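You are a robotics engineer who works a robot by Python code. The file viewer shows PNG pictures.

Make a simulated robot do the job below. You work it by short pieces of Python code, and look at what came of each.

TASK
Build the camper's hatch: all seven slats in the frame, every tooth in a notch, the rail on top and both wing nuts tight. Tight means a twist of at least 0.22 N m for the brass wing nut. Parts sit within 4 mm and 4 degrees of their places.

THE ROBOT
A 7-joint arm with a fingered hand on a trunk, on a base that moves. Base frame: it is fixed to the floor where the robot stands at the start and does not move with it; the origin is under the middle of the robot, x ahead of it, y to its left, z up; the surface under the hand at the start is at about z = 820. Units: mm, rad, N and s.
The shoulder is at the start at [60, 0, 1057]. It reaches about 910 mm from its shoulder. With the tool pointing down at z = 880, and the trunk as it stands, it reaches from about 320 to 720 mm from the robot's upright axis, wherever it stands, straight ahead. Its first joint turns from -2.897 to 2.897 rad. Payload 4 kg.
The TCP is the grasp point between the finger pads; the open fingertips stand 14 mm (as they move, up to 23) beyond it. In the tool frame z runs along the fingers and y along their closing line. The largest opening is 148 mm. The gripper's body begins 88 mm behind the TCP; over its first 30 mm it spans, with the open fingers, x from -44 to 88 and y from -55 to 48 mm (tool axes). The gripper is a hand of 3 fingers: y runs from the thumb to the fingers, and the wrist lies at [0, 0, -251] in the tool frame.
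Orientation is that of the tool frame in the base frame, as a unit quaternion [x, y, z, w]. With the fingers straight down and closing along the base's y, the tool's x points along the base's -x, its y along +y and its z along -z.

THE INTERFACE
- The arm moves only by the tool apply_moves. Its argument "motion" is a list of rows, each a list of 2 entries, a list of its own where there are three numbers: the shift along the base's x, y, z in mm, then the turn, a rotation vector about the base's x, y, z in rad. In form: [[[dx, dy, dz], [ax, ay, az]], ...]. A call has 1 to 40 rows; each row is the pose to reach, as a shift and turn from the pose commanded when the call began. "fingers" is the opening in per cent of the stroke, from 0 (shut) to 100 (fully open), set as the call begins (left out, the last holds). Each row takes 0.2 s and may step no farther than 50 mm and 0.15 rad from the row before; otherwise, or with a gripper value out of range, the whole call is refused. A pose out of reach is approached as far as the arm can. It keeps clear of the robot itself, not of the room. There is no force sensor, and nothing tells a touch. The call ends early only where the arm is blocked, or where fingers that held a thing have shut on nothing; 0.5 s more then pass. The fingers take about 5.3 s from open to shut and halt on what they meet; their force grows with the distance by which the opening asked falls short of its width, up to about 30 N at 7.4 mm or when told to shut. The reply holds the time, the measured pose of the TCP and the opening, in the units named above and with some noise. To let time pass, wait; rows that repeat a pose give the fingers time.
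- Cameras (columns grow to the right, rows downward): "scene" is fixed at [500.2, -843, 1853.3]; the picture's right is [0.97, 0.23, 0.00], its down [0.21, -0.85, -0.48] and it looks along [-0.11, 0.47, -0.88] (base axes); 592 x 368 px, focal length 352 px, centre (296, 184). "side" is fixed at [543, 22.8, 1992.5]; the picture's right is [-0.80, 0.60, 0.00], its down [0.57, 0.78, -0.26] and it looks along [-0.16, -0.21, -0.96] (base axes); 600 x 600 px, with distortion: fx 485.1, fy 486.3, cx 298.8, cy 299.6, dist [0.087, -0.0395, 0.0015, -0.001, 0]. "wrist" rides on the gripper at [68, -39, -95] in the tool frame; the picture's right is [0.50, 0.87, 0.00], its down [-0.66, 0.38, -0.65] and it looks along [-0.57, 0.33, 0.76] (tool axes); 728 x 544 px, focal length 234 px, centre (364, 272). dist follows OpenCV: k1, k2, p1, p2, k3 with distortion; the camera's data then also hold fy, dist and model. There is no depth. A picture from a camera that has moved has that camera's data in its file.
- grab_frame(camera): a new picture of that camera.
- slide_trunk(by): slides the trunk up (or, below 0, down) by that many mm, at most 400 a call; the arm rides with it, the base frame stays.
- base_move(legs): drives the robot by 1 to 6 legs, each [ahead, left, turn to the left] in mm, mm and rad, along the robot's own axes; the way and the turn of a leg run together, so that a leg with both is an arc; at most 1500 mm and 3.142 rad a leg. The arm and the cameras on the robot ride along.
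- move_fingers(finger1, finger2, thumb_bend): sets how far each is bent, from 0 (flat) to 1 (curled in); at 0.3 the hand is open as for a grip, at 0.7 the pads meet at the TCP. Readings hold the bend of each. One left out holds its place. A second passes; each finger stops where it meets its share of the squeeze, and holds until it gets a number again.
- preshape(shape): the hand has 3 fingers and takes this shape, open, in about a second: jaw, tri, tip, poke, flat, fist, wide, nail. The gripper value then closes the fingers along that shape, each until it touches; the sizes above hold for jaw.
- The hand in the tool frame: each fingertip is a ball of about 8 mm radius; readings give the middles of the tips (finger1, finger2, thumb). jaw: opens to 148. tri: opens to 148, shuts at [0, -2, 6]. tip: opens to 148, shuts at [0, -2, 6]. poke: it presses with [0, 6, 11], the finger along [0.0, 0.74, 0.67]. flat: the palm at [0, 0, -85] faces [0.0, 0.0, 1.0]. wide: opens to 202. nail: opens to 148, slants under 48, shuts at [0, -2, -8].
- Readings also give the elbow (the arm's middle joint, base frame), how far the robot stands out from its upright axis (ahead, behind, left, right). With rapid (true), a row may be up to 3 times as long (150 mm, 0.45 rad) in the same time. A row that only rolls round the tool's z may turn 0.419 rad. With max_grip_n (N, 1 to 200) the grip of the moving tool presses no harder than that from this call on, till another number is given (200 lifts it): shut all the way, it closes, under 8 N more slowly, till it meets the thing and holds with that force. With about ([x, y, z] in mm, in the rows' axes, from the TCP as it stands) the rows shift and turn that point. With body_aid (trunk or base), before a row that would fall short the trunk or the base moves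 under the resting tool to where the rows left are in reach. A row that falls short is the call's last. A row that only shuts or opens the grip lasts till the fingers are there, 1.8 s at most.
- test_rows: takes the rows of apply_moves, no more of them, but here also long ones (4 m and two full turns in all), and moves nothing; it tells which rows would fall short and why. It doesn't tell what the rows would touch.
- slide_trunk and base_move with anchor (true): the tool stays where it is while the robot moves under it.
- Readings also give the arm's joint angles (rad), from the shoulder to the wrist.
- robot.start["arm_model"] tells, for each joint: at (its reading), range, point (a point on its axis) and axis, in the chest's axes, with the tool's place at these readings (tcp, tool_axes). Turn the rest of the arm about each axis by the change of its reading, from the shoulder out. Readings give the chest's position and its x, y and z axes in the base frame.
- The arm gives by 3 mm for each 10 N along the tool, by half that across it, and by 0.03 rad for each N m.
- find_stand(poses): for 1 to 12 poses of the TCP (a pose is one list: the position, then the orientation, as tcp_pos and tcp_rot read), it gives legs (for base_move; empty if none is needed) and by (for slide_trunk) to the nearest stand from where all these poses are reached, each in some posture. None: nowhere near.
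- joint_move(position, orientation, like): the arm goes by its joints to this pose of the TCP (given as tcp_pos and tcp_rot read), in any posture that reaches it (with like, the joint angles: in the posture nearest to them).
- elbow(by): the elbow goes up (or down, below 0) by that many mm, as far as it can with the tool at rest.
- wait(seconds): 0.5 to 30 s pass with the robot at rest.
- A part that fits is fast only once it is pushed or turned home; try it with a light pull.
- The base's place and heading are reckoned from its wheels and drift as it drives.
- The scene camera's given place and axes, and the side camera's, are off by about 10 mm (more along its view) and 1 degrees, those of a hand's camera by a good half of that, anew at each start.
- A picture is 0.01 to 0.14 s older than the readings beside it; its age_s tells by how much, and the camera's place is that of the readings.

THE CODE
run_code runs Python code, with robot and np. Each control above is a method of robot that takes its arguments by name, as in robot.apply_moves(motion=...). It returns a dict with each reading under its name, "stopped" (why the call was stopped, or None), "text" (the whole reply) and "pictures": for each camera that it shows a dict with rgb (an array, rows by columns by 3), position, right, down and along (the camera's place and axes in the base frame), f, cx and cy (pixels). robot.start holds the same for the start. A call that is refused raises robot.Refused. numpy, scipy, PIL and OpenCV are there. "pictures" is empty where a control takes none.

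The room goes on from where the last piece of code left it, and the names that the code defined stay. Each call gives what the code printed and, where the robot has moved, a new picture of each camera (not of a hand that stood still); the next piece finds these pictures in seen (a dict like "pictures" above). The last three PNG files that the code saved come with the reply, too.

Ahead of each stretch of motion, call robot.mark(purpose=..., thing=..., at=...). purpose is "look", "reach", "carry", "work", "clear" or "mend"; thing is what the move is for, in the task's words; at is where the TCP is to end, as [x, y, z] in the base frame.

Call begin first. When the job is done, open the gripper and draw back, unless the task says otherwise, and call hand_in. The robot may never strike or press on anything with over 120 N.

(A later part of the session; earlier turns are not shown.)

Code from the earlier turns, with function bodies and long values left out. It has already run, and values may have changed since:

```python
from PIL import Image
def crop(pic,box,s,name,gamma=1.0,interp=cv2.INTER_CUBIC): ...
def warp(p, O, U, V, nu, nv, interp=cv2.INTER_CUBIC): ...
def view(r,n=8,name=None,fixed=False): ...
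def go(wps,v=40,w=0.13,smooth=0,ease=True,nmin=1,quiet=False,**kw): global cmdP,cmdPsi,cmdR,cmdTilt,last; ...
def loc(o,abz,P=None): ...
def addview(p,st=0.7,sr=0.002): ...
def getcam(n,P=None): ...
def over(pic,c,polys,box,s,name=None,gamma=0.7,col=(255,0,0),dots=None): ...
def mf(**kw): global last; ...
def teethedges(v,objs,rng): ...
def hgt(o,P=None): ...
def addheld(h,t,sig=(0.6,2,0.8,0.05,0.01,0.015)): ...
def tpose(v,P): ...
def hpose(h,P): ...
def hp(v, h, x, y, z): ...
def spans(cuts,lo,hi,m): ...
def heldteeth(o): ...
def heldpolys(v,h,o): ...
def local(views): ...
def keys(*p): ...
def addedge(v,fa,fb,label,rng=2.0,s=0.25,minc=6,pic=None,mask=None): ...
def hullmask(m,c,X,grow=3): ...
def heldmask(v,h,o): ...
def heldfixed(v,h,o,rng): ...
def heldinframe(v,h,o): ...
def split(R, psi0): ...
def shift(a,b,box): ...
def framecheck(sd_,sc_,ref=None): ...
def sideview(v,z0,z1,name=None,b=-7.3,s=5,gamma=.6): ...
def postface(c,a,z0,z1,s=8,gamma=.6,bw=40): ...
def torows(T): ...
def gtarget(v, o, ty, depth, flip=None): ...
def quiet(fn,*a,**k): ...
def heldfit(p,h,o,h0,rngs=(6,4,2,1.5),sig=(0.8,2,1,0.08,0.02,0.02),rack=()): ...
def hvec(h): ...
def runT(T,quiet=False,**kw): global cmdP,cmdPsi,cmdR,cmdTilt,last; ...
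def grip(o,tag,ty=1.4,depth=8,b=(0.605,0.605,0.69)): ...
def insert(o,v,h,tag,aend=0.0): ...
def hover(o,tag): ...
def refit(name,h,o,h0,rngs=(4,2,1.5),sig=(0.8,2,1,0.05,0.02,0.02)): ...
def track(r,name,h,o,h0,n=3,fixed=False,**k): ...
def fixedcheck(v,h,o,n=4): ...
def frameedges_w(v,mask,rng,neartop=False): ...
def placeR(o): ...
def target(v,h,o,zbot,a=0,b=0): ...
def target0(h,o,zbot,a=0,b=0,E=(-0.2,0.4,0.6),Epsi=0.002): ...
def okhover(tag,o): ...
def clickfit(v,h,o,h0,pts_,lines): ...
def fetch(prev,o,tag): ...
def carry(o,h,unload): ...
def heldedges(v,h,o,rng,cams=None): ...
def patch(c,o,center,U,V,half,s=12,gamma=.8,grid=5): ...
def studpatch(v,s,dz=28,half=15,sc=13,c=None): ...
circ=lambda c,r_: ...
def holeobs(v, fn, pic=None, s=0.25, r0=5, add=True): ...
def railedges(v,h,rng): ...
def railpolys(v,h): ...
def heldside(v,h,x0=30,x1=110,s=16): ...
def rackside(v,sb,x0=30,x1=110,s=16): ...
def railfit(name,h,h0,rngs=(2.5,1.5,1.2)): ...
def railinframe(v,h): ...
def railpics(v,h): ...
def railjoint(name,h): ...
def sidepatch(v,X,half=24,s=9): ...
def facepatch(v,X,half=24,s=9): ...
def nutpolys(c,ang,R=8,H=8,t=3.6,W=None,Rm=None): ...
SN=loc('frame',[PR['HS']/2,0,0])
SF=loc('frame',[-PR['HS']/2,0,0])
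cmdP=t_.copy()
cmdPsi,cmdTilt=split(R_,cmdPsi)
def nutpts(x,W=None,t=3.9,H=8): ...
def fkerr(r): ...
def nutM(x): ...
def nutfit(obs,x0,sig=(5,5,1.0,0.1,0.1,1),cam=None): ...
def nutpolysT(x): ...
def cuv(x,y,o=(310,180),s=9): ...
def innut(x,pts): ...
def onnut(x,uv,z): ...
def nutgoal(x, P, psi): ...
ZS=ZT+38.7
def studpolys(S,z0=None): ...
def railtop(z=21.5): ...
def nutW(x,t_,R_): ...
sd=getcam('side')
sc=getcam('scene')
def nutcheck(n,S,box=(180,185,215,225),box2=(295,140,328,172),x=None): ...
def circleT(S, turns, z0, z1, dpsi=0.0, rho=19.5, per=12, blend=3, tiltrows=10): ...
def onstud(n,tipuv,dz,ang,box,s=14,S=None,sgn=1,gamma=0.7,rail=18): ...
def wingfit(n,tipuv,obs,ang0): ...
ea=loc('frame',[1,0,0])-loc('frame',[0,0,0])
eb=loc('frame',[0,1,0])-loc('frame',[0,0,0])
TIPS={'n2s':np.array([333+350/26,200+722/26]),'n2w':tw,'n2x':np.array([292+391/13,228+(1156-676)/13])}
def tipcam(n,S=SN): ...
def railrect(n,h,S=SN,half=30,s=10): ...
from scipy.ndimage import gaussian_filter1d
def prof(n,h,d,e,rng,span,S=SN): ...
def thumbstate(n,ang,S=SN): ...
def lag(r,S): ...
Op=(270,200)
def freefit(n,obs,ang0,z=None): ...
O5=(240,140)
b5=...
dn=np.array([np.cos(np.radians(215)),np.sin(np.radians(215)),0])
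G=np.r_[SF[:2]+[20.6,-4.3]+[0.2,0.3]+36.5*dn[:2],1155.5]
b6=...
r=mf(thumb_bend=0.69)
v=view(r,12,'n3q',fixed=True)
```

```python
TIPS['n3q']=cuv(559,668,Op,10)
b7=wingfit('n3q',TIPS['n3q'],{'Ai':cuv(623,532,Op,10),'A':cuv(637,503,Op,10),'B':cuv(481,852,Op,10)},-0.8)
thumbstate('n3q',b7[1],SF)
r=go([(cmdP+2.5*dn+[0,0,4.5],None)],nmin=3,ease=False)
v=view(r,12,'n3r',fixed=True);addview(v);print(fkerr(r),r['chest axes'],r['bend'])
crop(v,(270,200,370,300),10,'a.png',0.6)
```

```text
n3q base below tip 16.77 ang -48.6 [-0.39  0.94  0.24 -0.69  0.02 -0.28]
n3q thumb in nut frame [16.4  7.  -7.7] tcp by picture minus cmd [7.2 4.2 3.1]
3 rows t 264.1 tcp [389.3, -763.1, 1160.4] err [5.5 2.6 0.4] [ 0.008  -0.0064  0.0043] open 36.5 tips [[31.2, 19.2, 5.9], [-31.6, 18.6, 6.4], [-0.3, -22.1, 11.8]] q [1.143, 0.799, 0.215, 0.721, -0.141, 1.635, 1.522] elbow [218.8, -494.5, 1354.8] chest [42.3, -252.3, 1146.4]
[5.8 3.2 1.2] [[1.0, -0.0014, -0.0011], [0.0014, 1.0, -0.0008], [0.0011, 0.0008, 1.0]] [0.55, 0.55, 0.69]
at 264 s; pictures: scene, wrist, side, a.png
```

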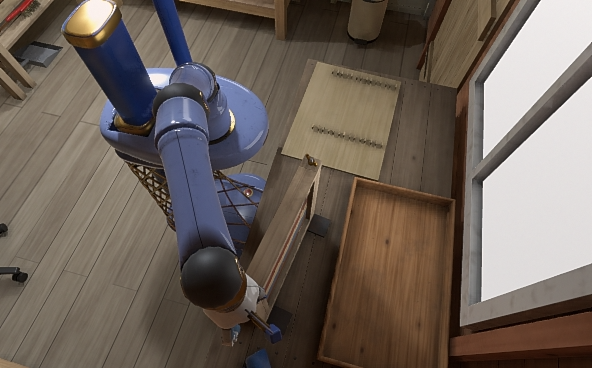

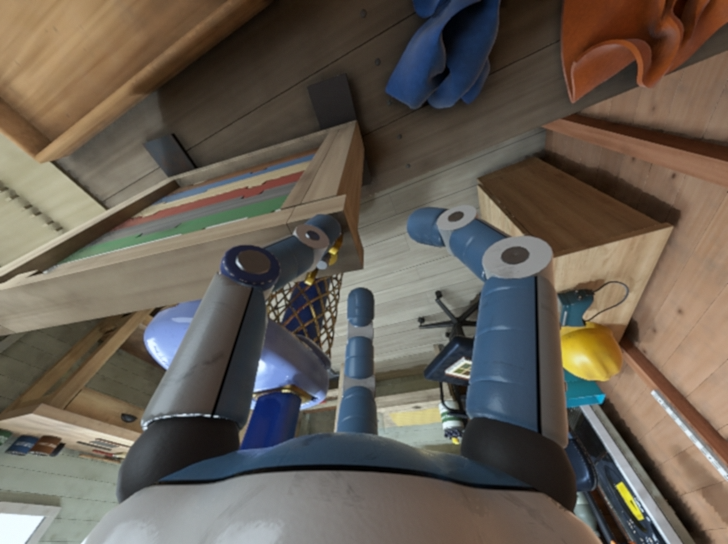

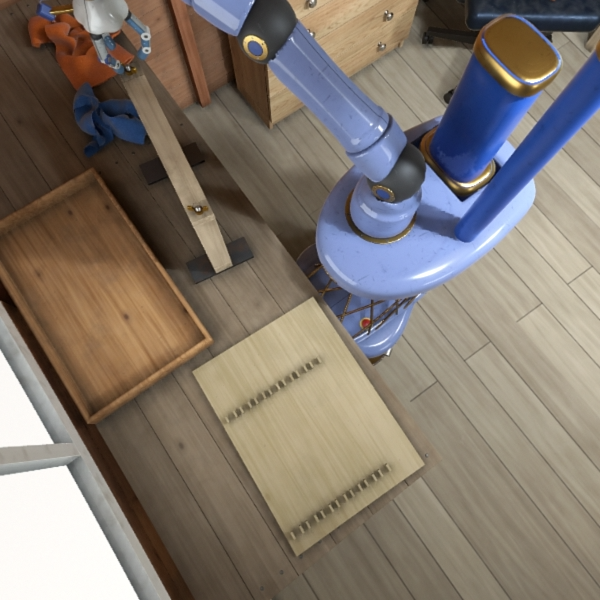

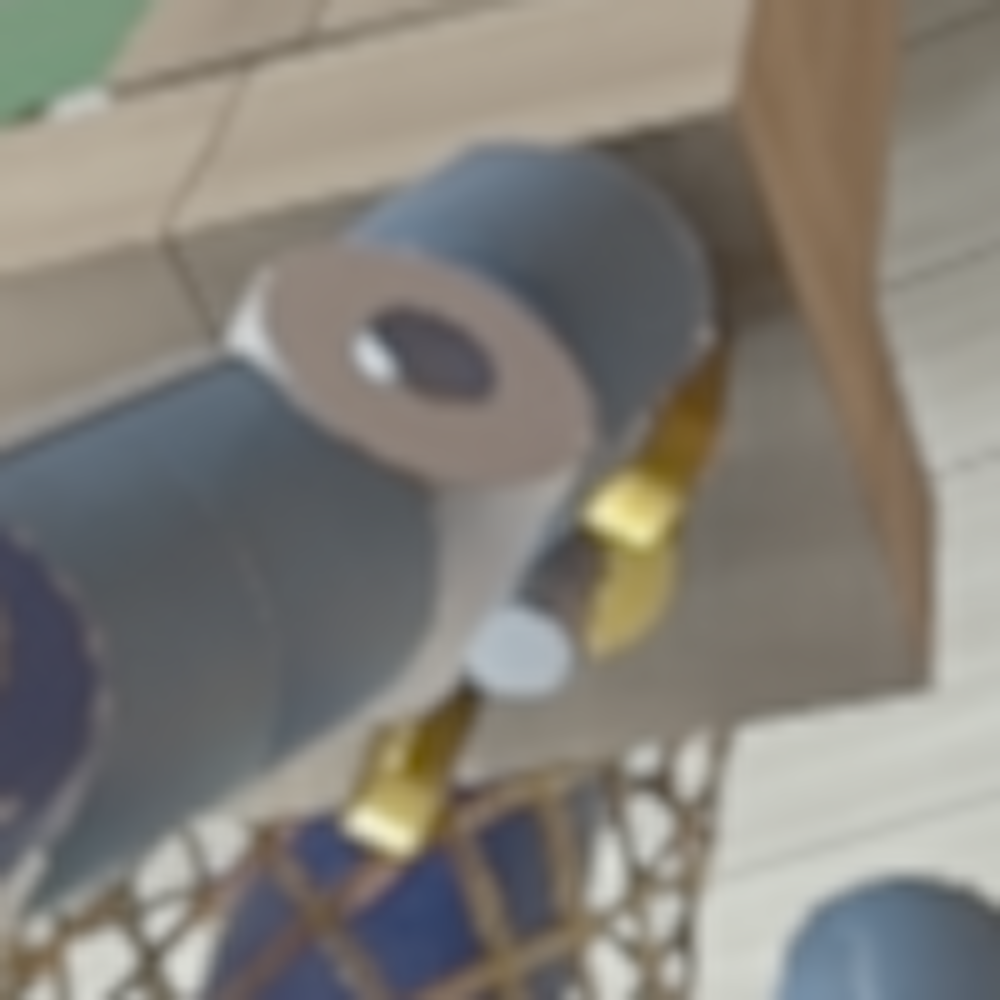

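```python
TIPS['n3r']=cuv(519,652,Op,10)
b8=wingfit('n3r',TIPS['n3r'],{'Ai':cuv(615,535,Op,10),'A':cuv(632,510,Op,10),'B':cuv(392,820,Op,10)},-0.9);thumbstate('n3r',b8[1],SF)
robot.mark(purpose='clear',thing='wing nut',at=[545,-500,1235])
r=go([(cmdP-8*dn+[0,0,2],None),(cmdP-10*dn+[3,12,38],None),([460,-660,1218],-3.95),([545,-500,1235],-3.7)],v=36,smooth=25,fingers=100)
v=view(r,12,'end',fixed=True);addview(v)
crop(v,(0,0,728,544),1.8,'a.png',0.75)
```

```text
n3r base below tip 16.5 ang -59.6 [-0.43  1.02  0.91 -0.43  0.93 -0.21]
n3r thumb in nut frame [16.4  8.  -6. ] tcp by picture minus cmd [8.4 3.1 0.4]
11 rows t 266.8 tcp [544.4, -498.7, 1234.6] err [-0.6  1.3 -0.4] [-0.0008  0.0044  0.001 ] open 148.1 tips [[71.3, 40.6, 6.0], [-70.6, 41.1, 6.1], [0.1, -82.1, 5.8]] q [0.74, 0.503, 0.415, 1.026, -0.199, 1.653, 1.74] elbow [249.7, -369.5, 1425.6] chest [41.7, -253.8, 1146.1]
at 267 s; pictures: scene, wrist, side, a.png
```

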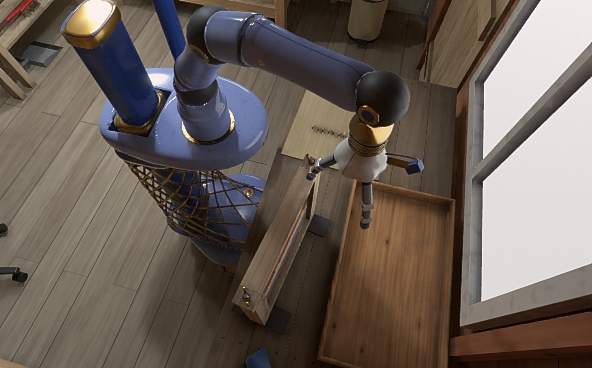

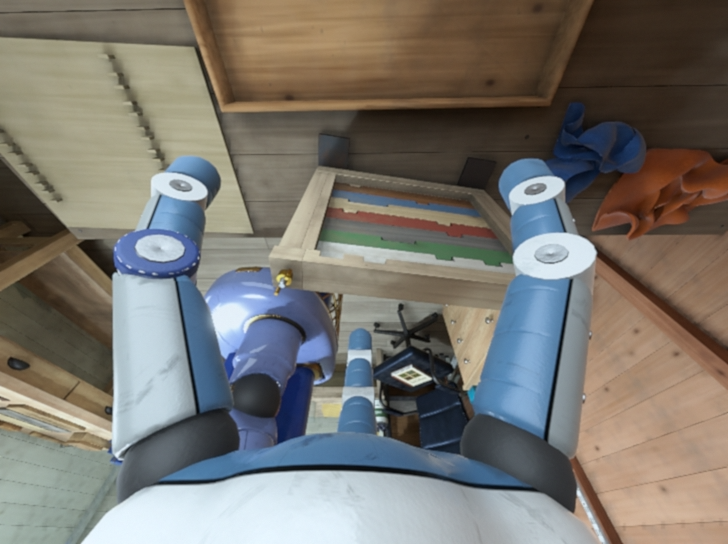

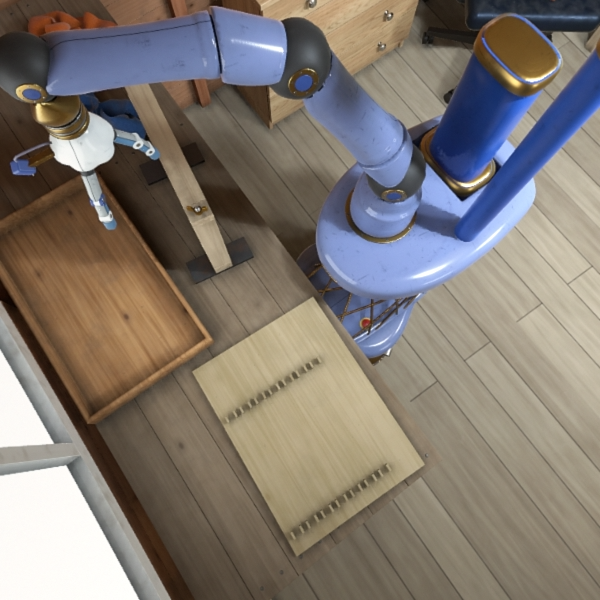

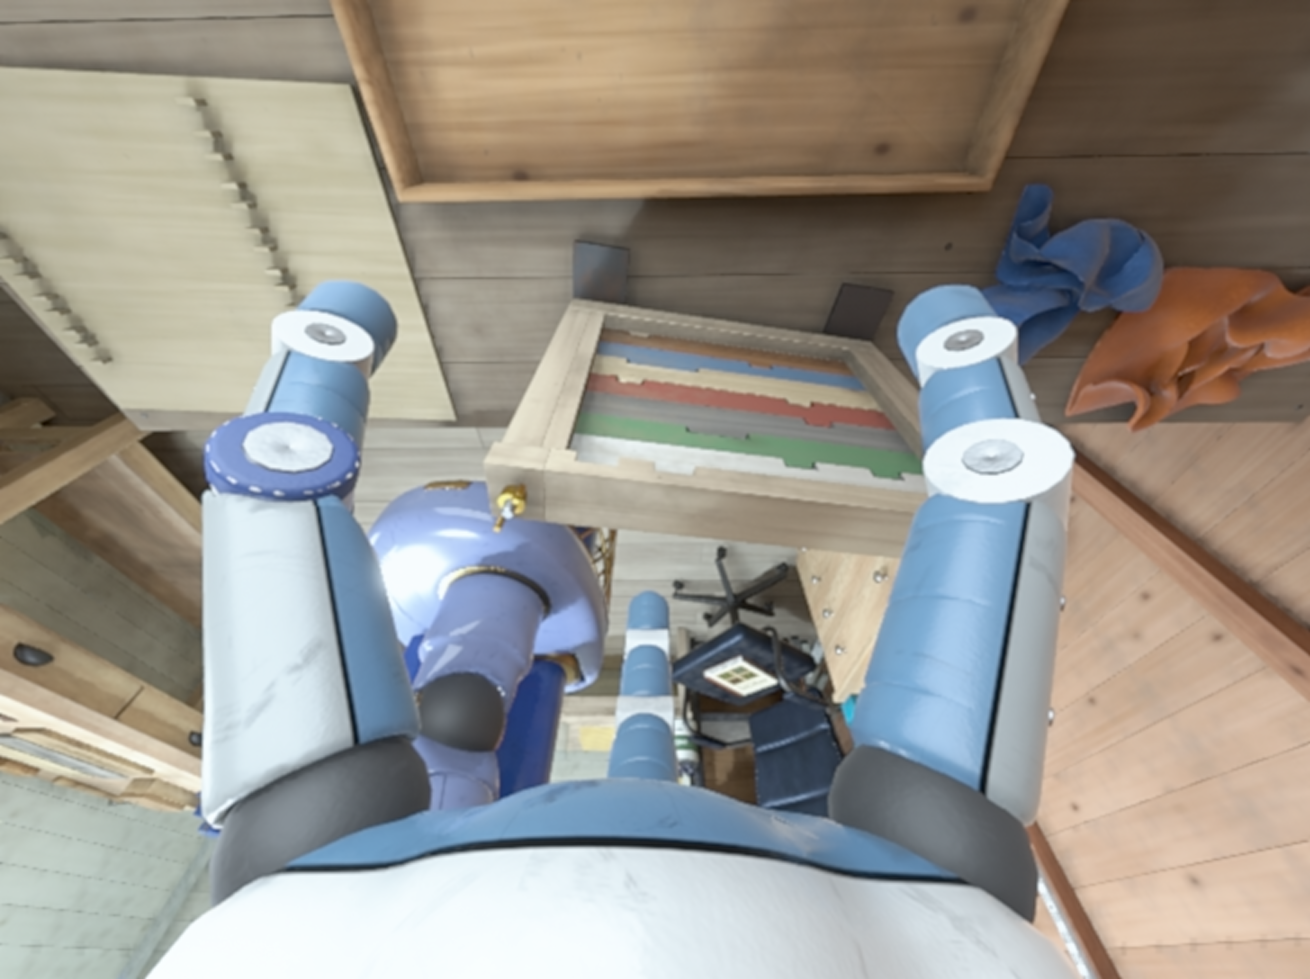

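```python
c=getcam('end')
o=loc('frame',[200,7.3,45]);im=warp(c,o,-ea/3,np.array([0,0,-1/3]),1200,1000)
Image.fromarray(np.clip(255*(np.clip(im,0,255)/255)**0.85,0,255).astype(np.uint8)).save('a.png')
def edgepos(n,S,d,e,rng,span,order):
    x,p=prof(n,18,d,e,rng,span,S);g=gaussian_filter1d(p,7,order=order);g=g if order==2 else np.abs(g)
    return x[np.argmax(g[20:-20])+20]
def slope(n,S,d):
    c=tipcam(n,S);return -((c['position']-np.r_[S[:2],ZS])@d)/(c['position'][2]-ZS+18)
for n,sp in(('n3s',(-14,-2)),('n3w',(-14,-8)),('n3y',(-15,-10)),('n3z',(0,8)),('n3a',(-14,-4)),('n3p',(-15,-8)),('n3q',(-16,-12))):
    l=edgepos(n,SF,eb,ea,(-27,-20),sp,1);rr=edgepos(n,SF,eb,ea,(18,25),sp,1);print(n,round(l,2),round(rr,2),'mid',round((l+rr)/2,2),'slope',round(slope(n,SF,eb),2))
Image.fromarray(np.hstack([railrect(n,18,S) for n,S in (('n2zz',SN),('n2p',SN),('n3p',SF))])).save('b.png')
Image.fromarray(np.hstack([over(v['SC'],sc,nutpolys(np.r_[SF[:2],ZS-17.3],np.radians(-59),t=3.9),(230,280,265,315),18),over(v['SD'],sd,nutpolys(np.r_[SN[:2],ZS-17.8],np.radians(-36),t=3.9),(181,192,216,227),18)])).save('c.png')
```

```text
n3s -23.38 21.98 mid -0.7 slope -0.03
n3w -21.02 23.02 mid 1.0 slope -0.03
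n3y -23.38 21.22 mid -1.07 slope -0.5
n3z -23.82 21.22 mid -1.3 slope -0.41
n3a -23.48 23.48 mid 0.0 slope -0.26
n3p -22.98 21.12 mid -0.93 slope -0.6
n3q -22.98 21.02 mid -0.98 slope -0.62
at 267 s; pictures: a.png, b.png, c.png
```

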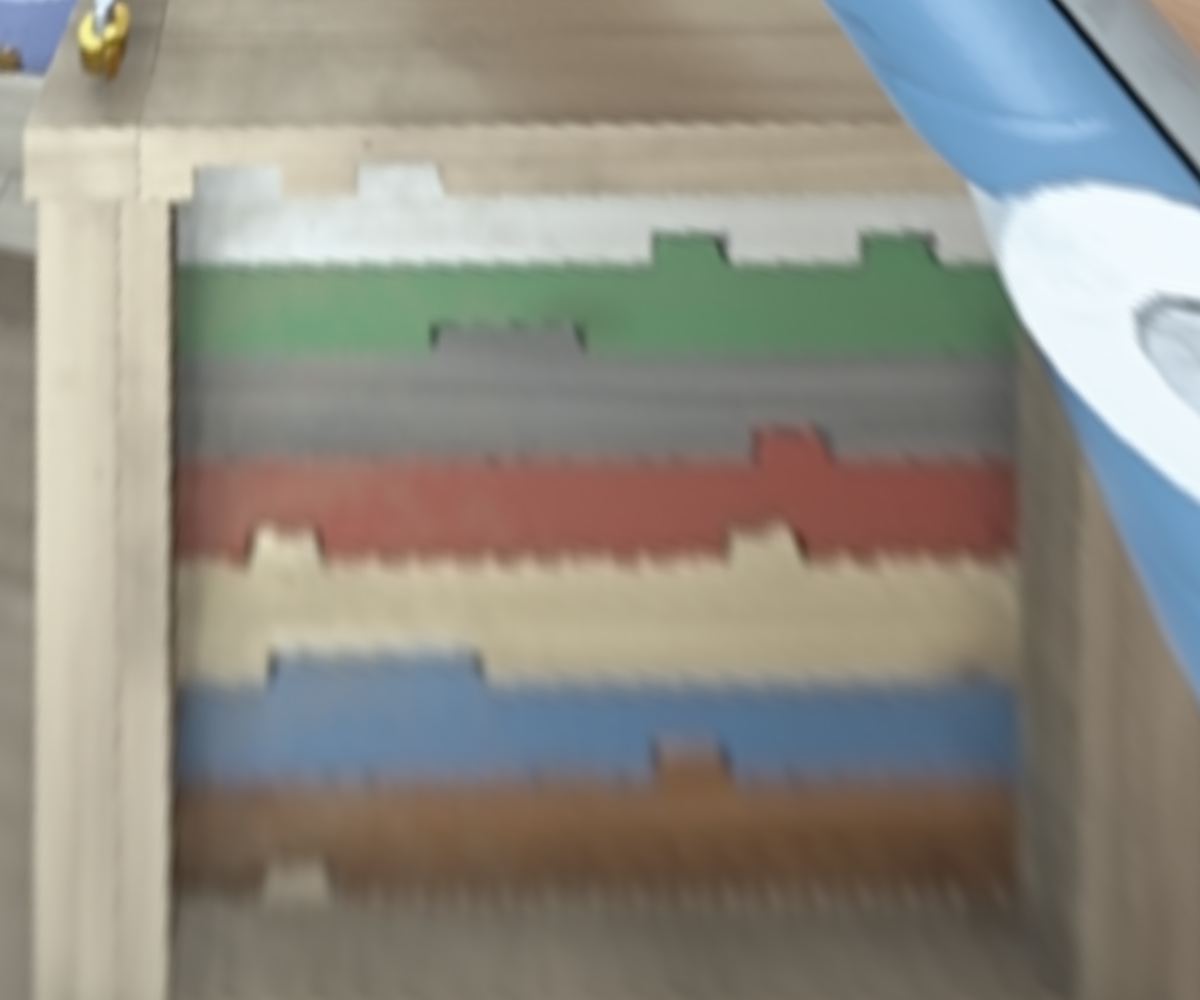

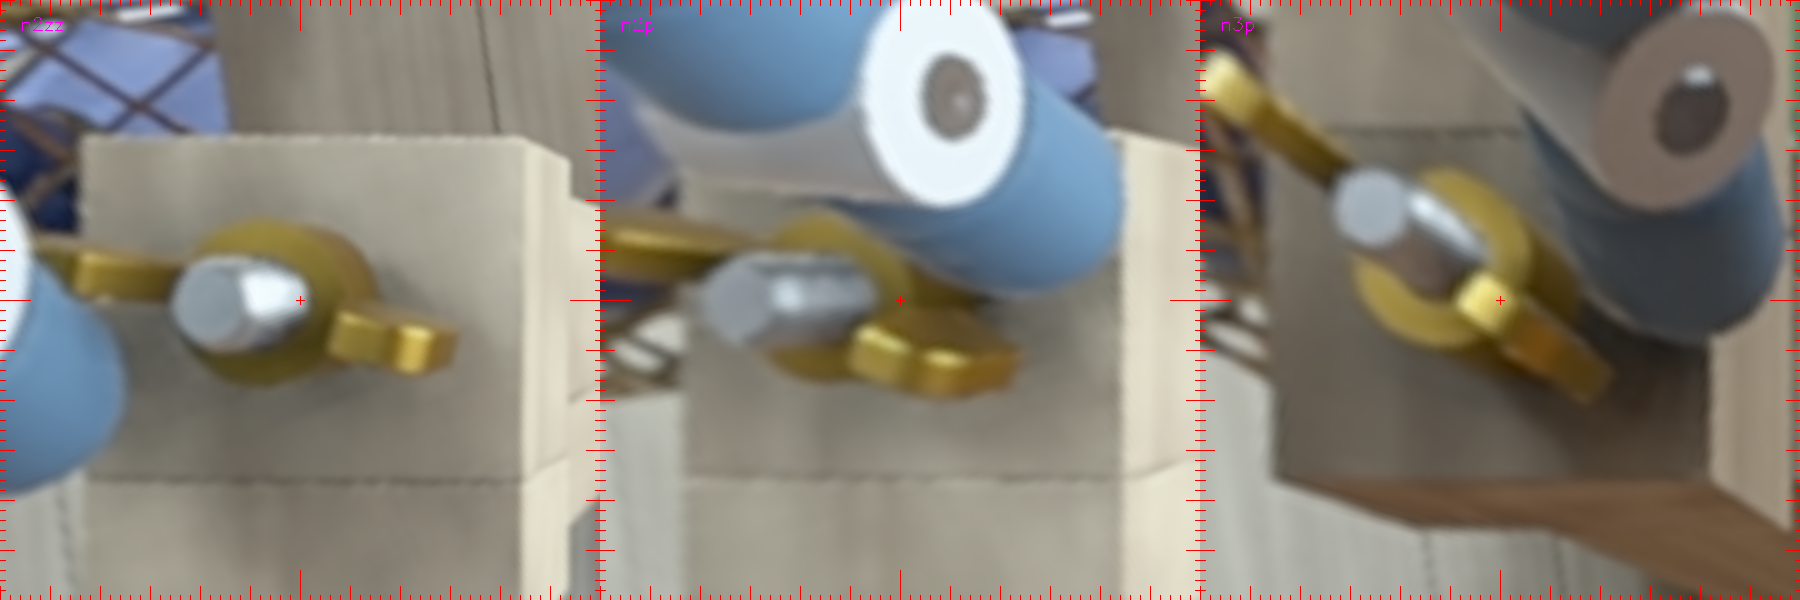

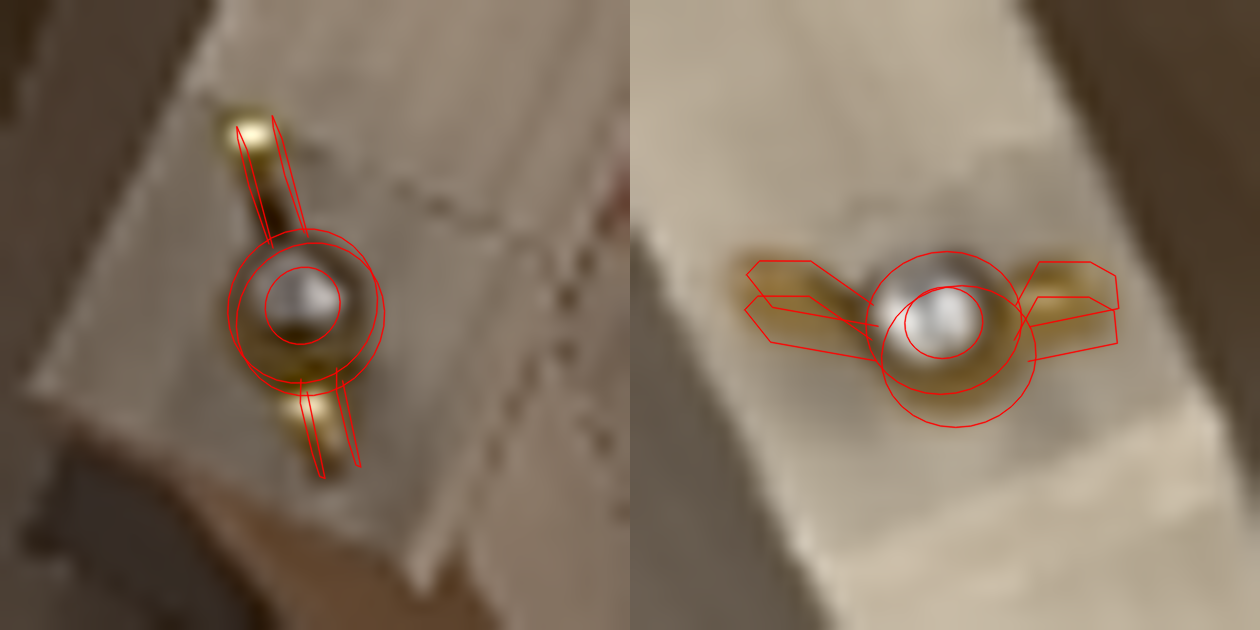

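Request:
hand_in()

```text
Handed in.
```

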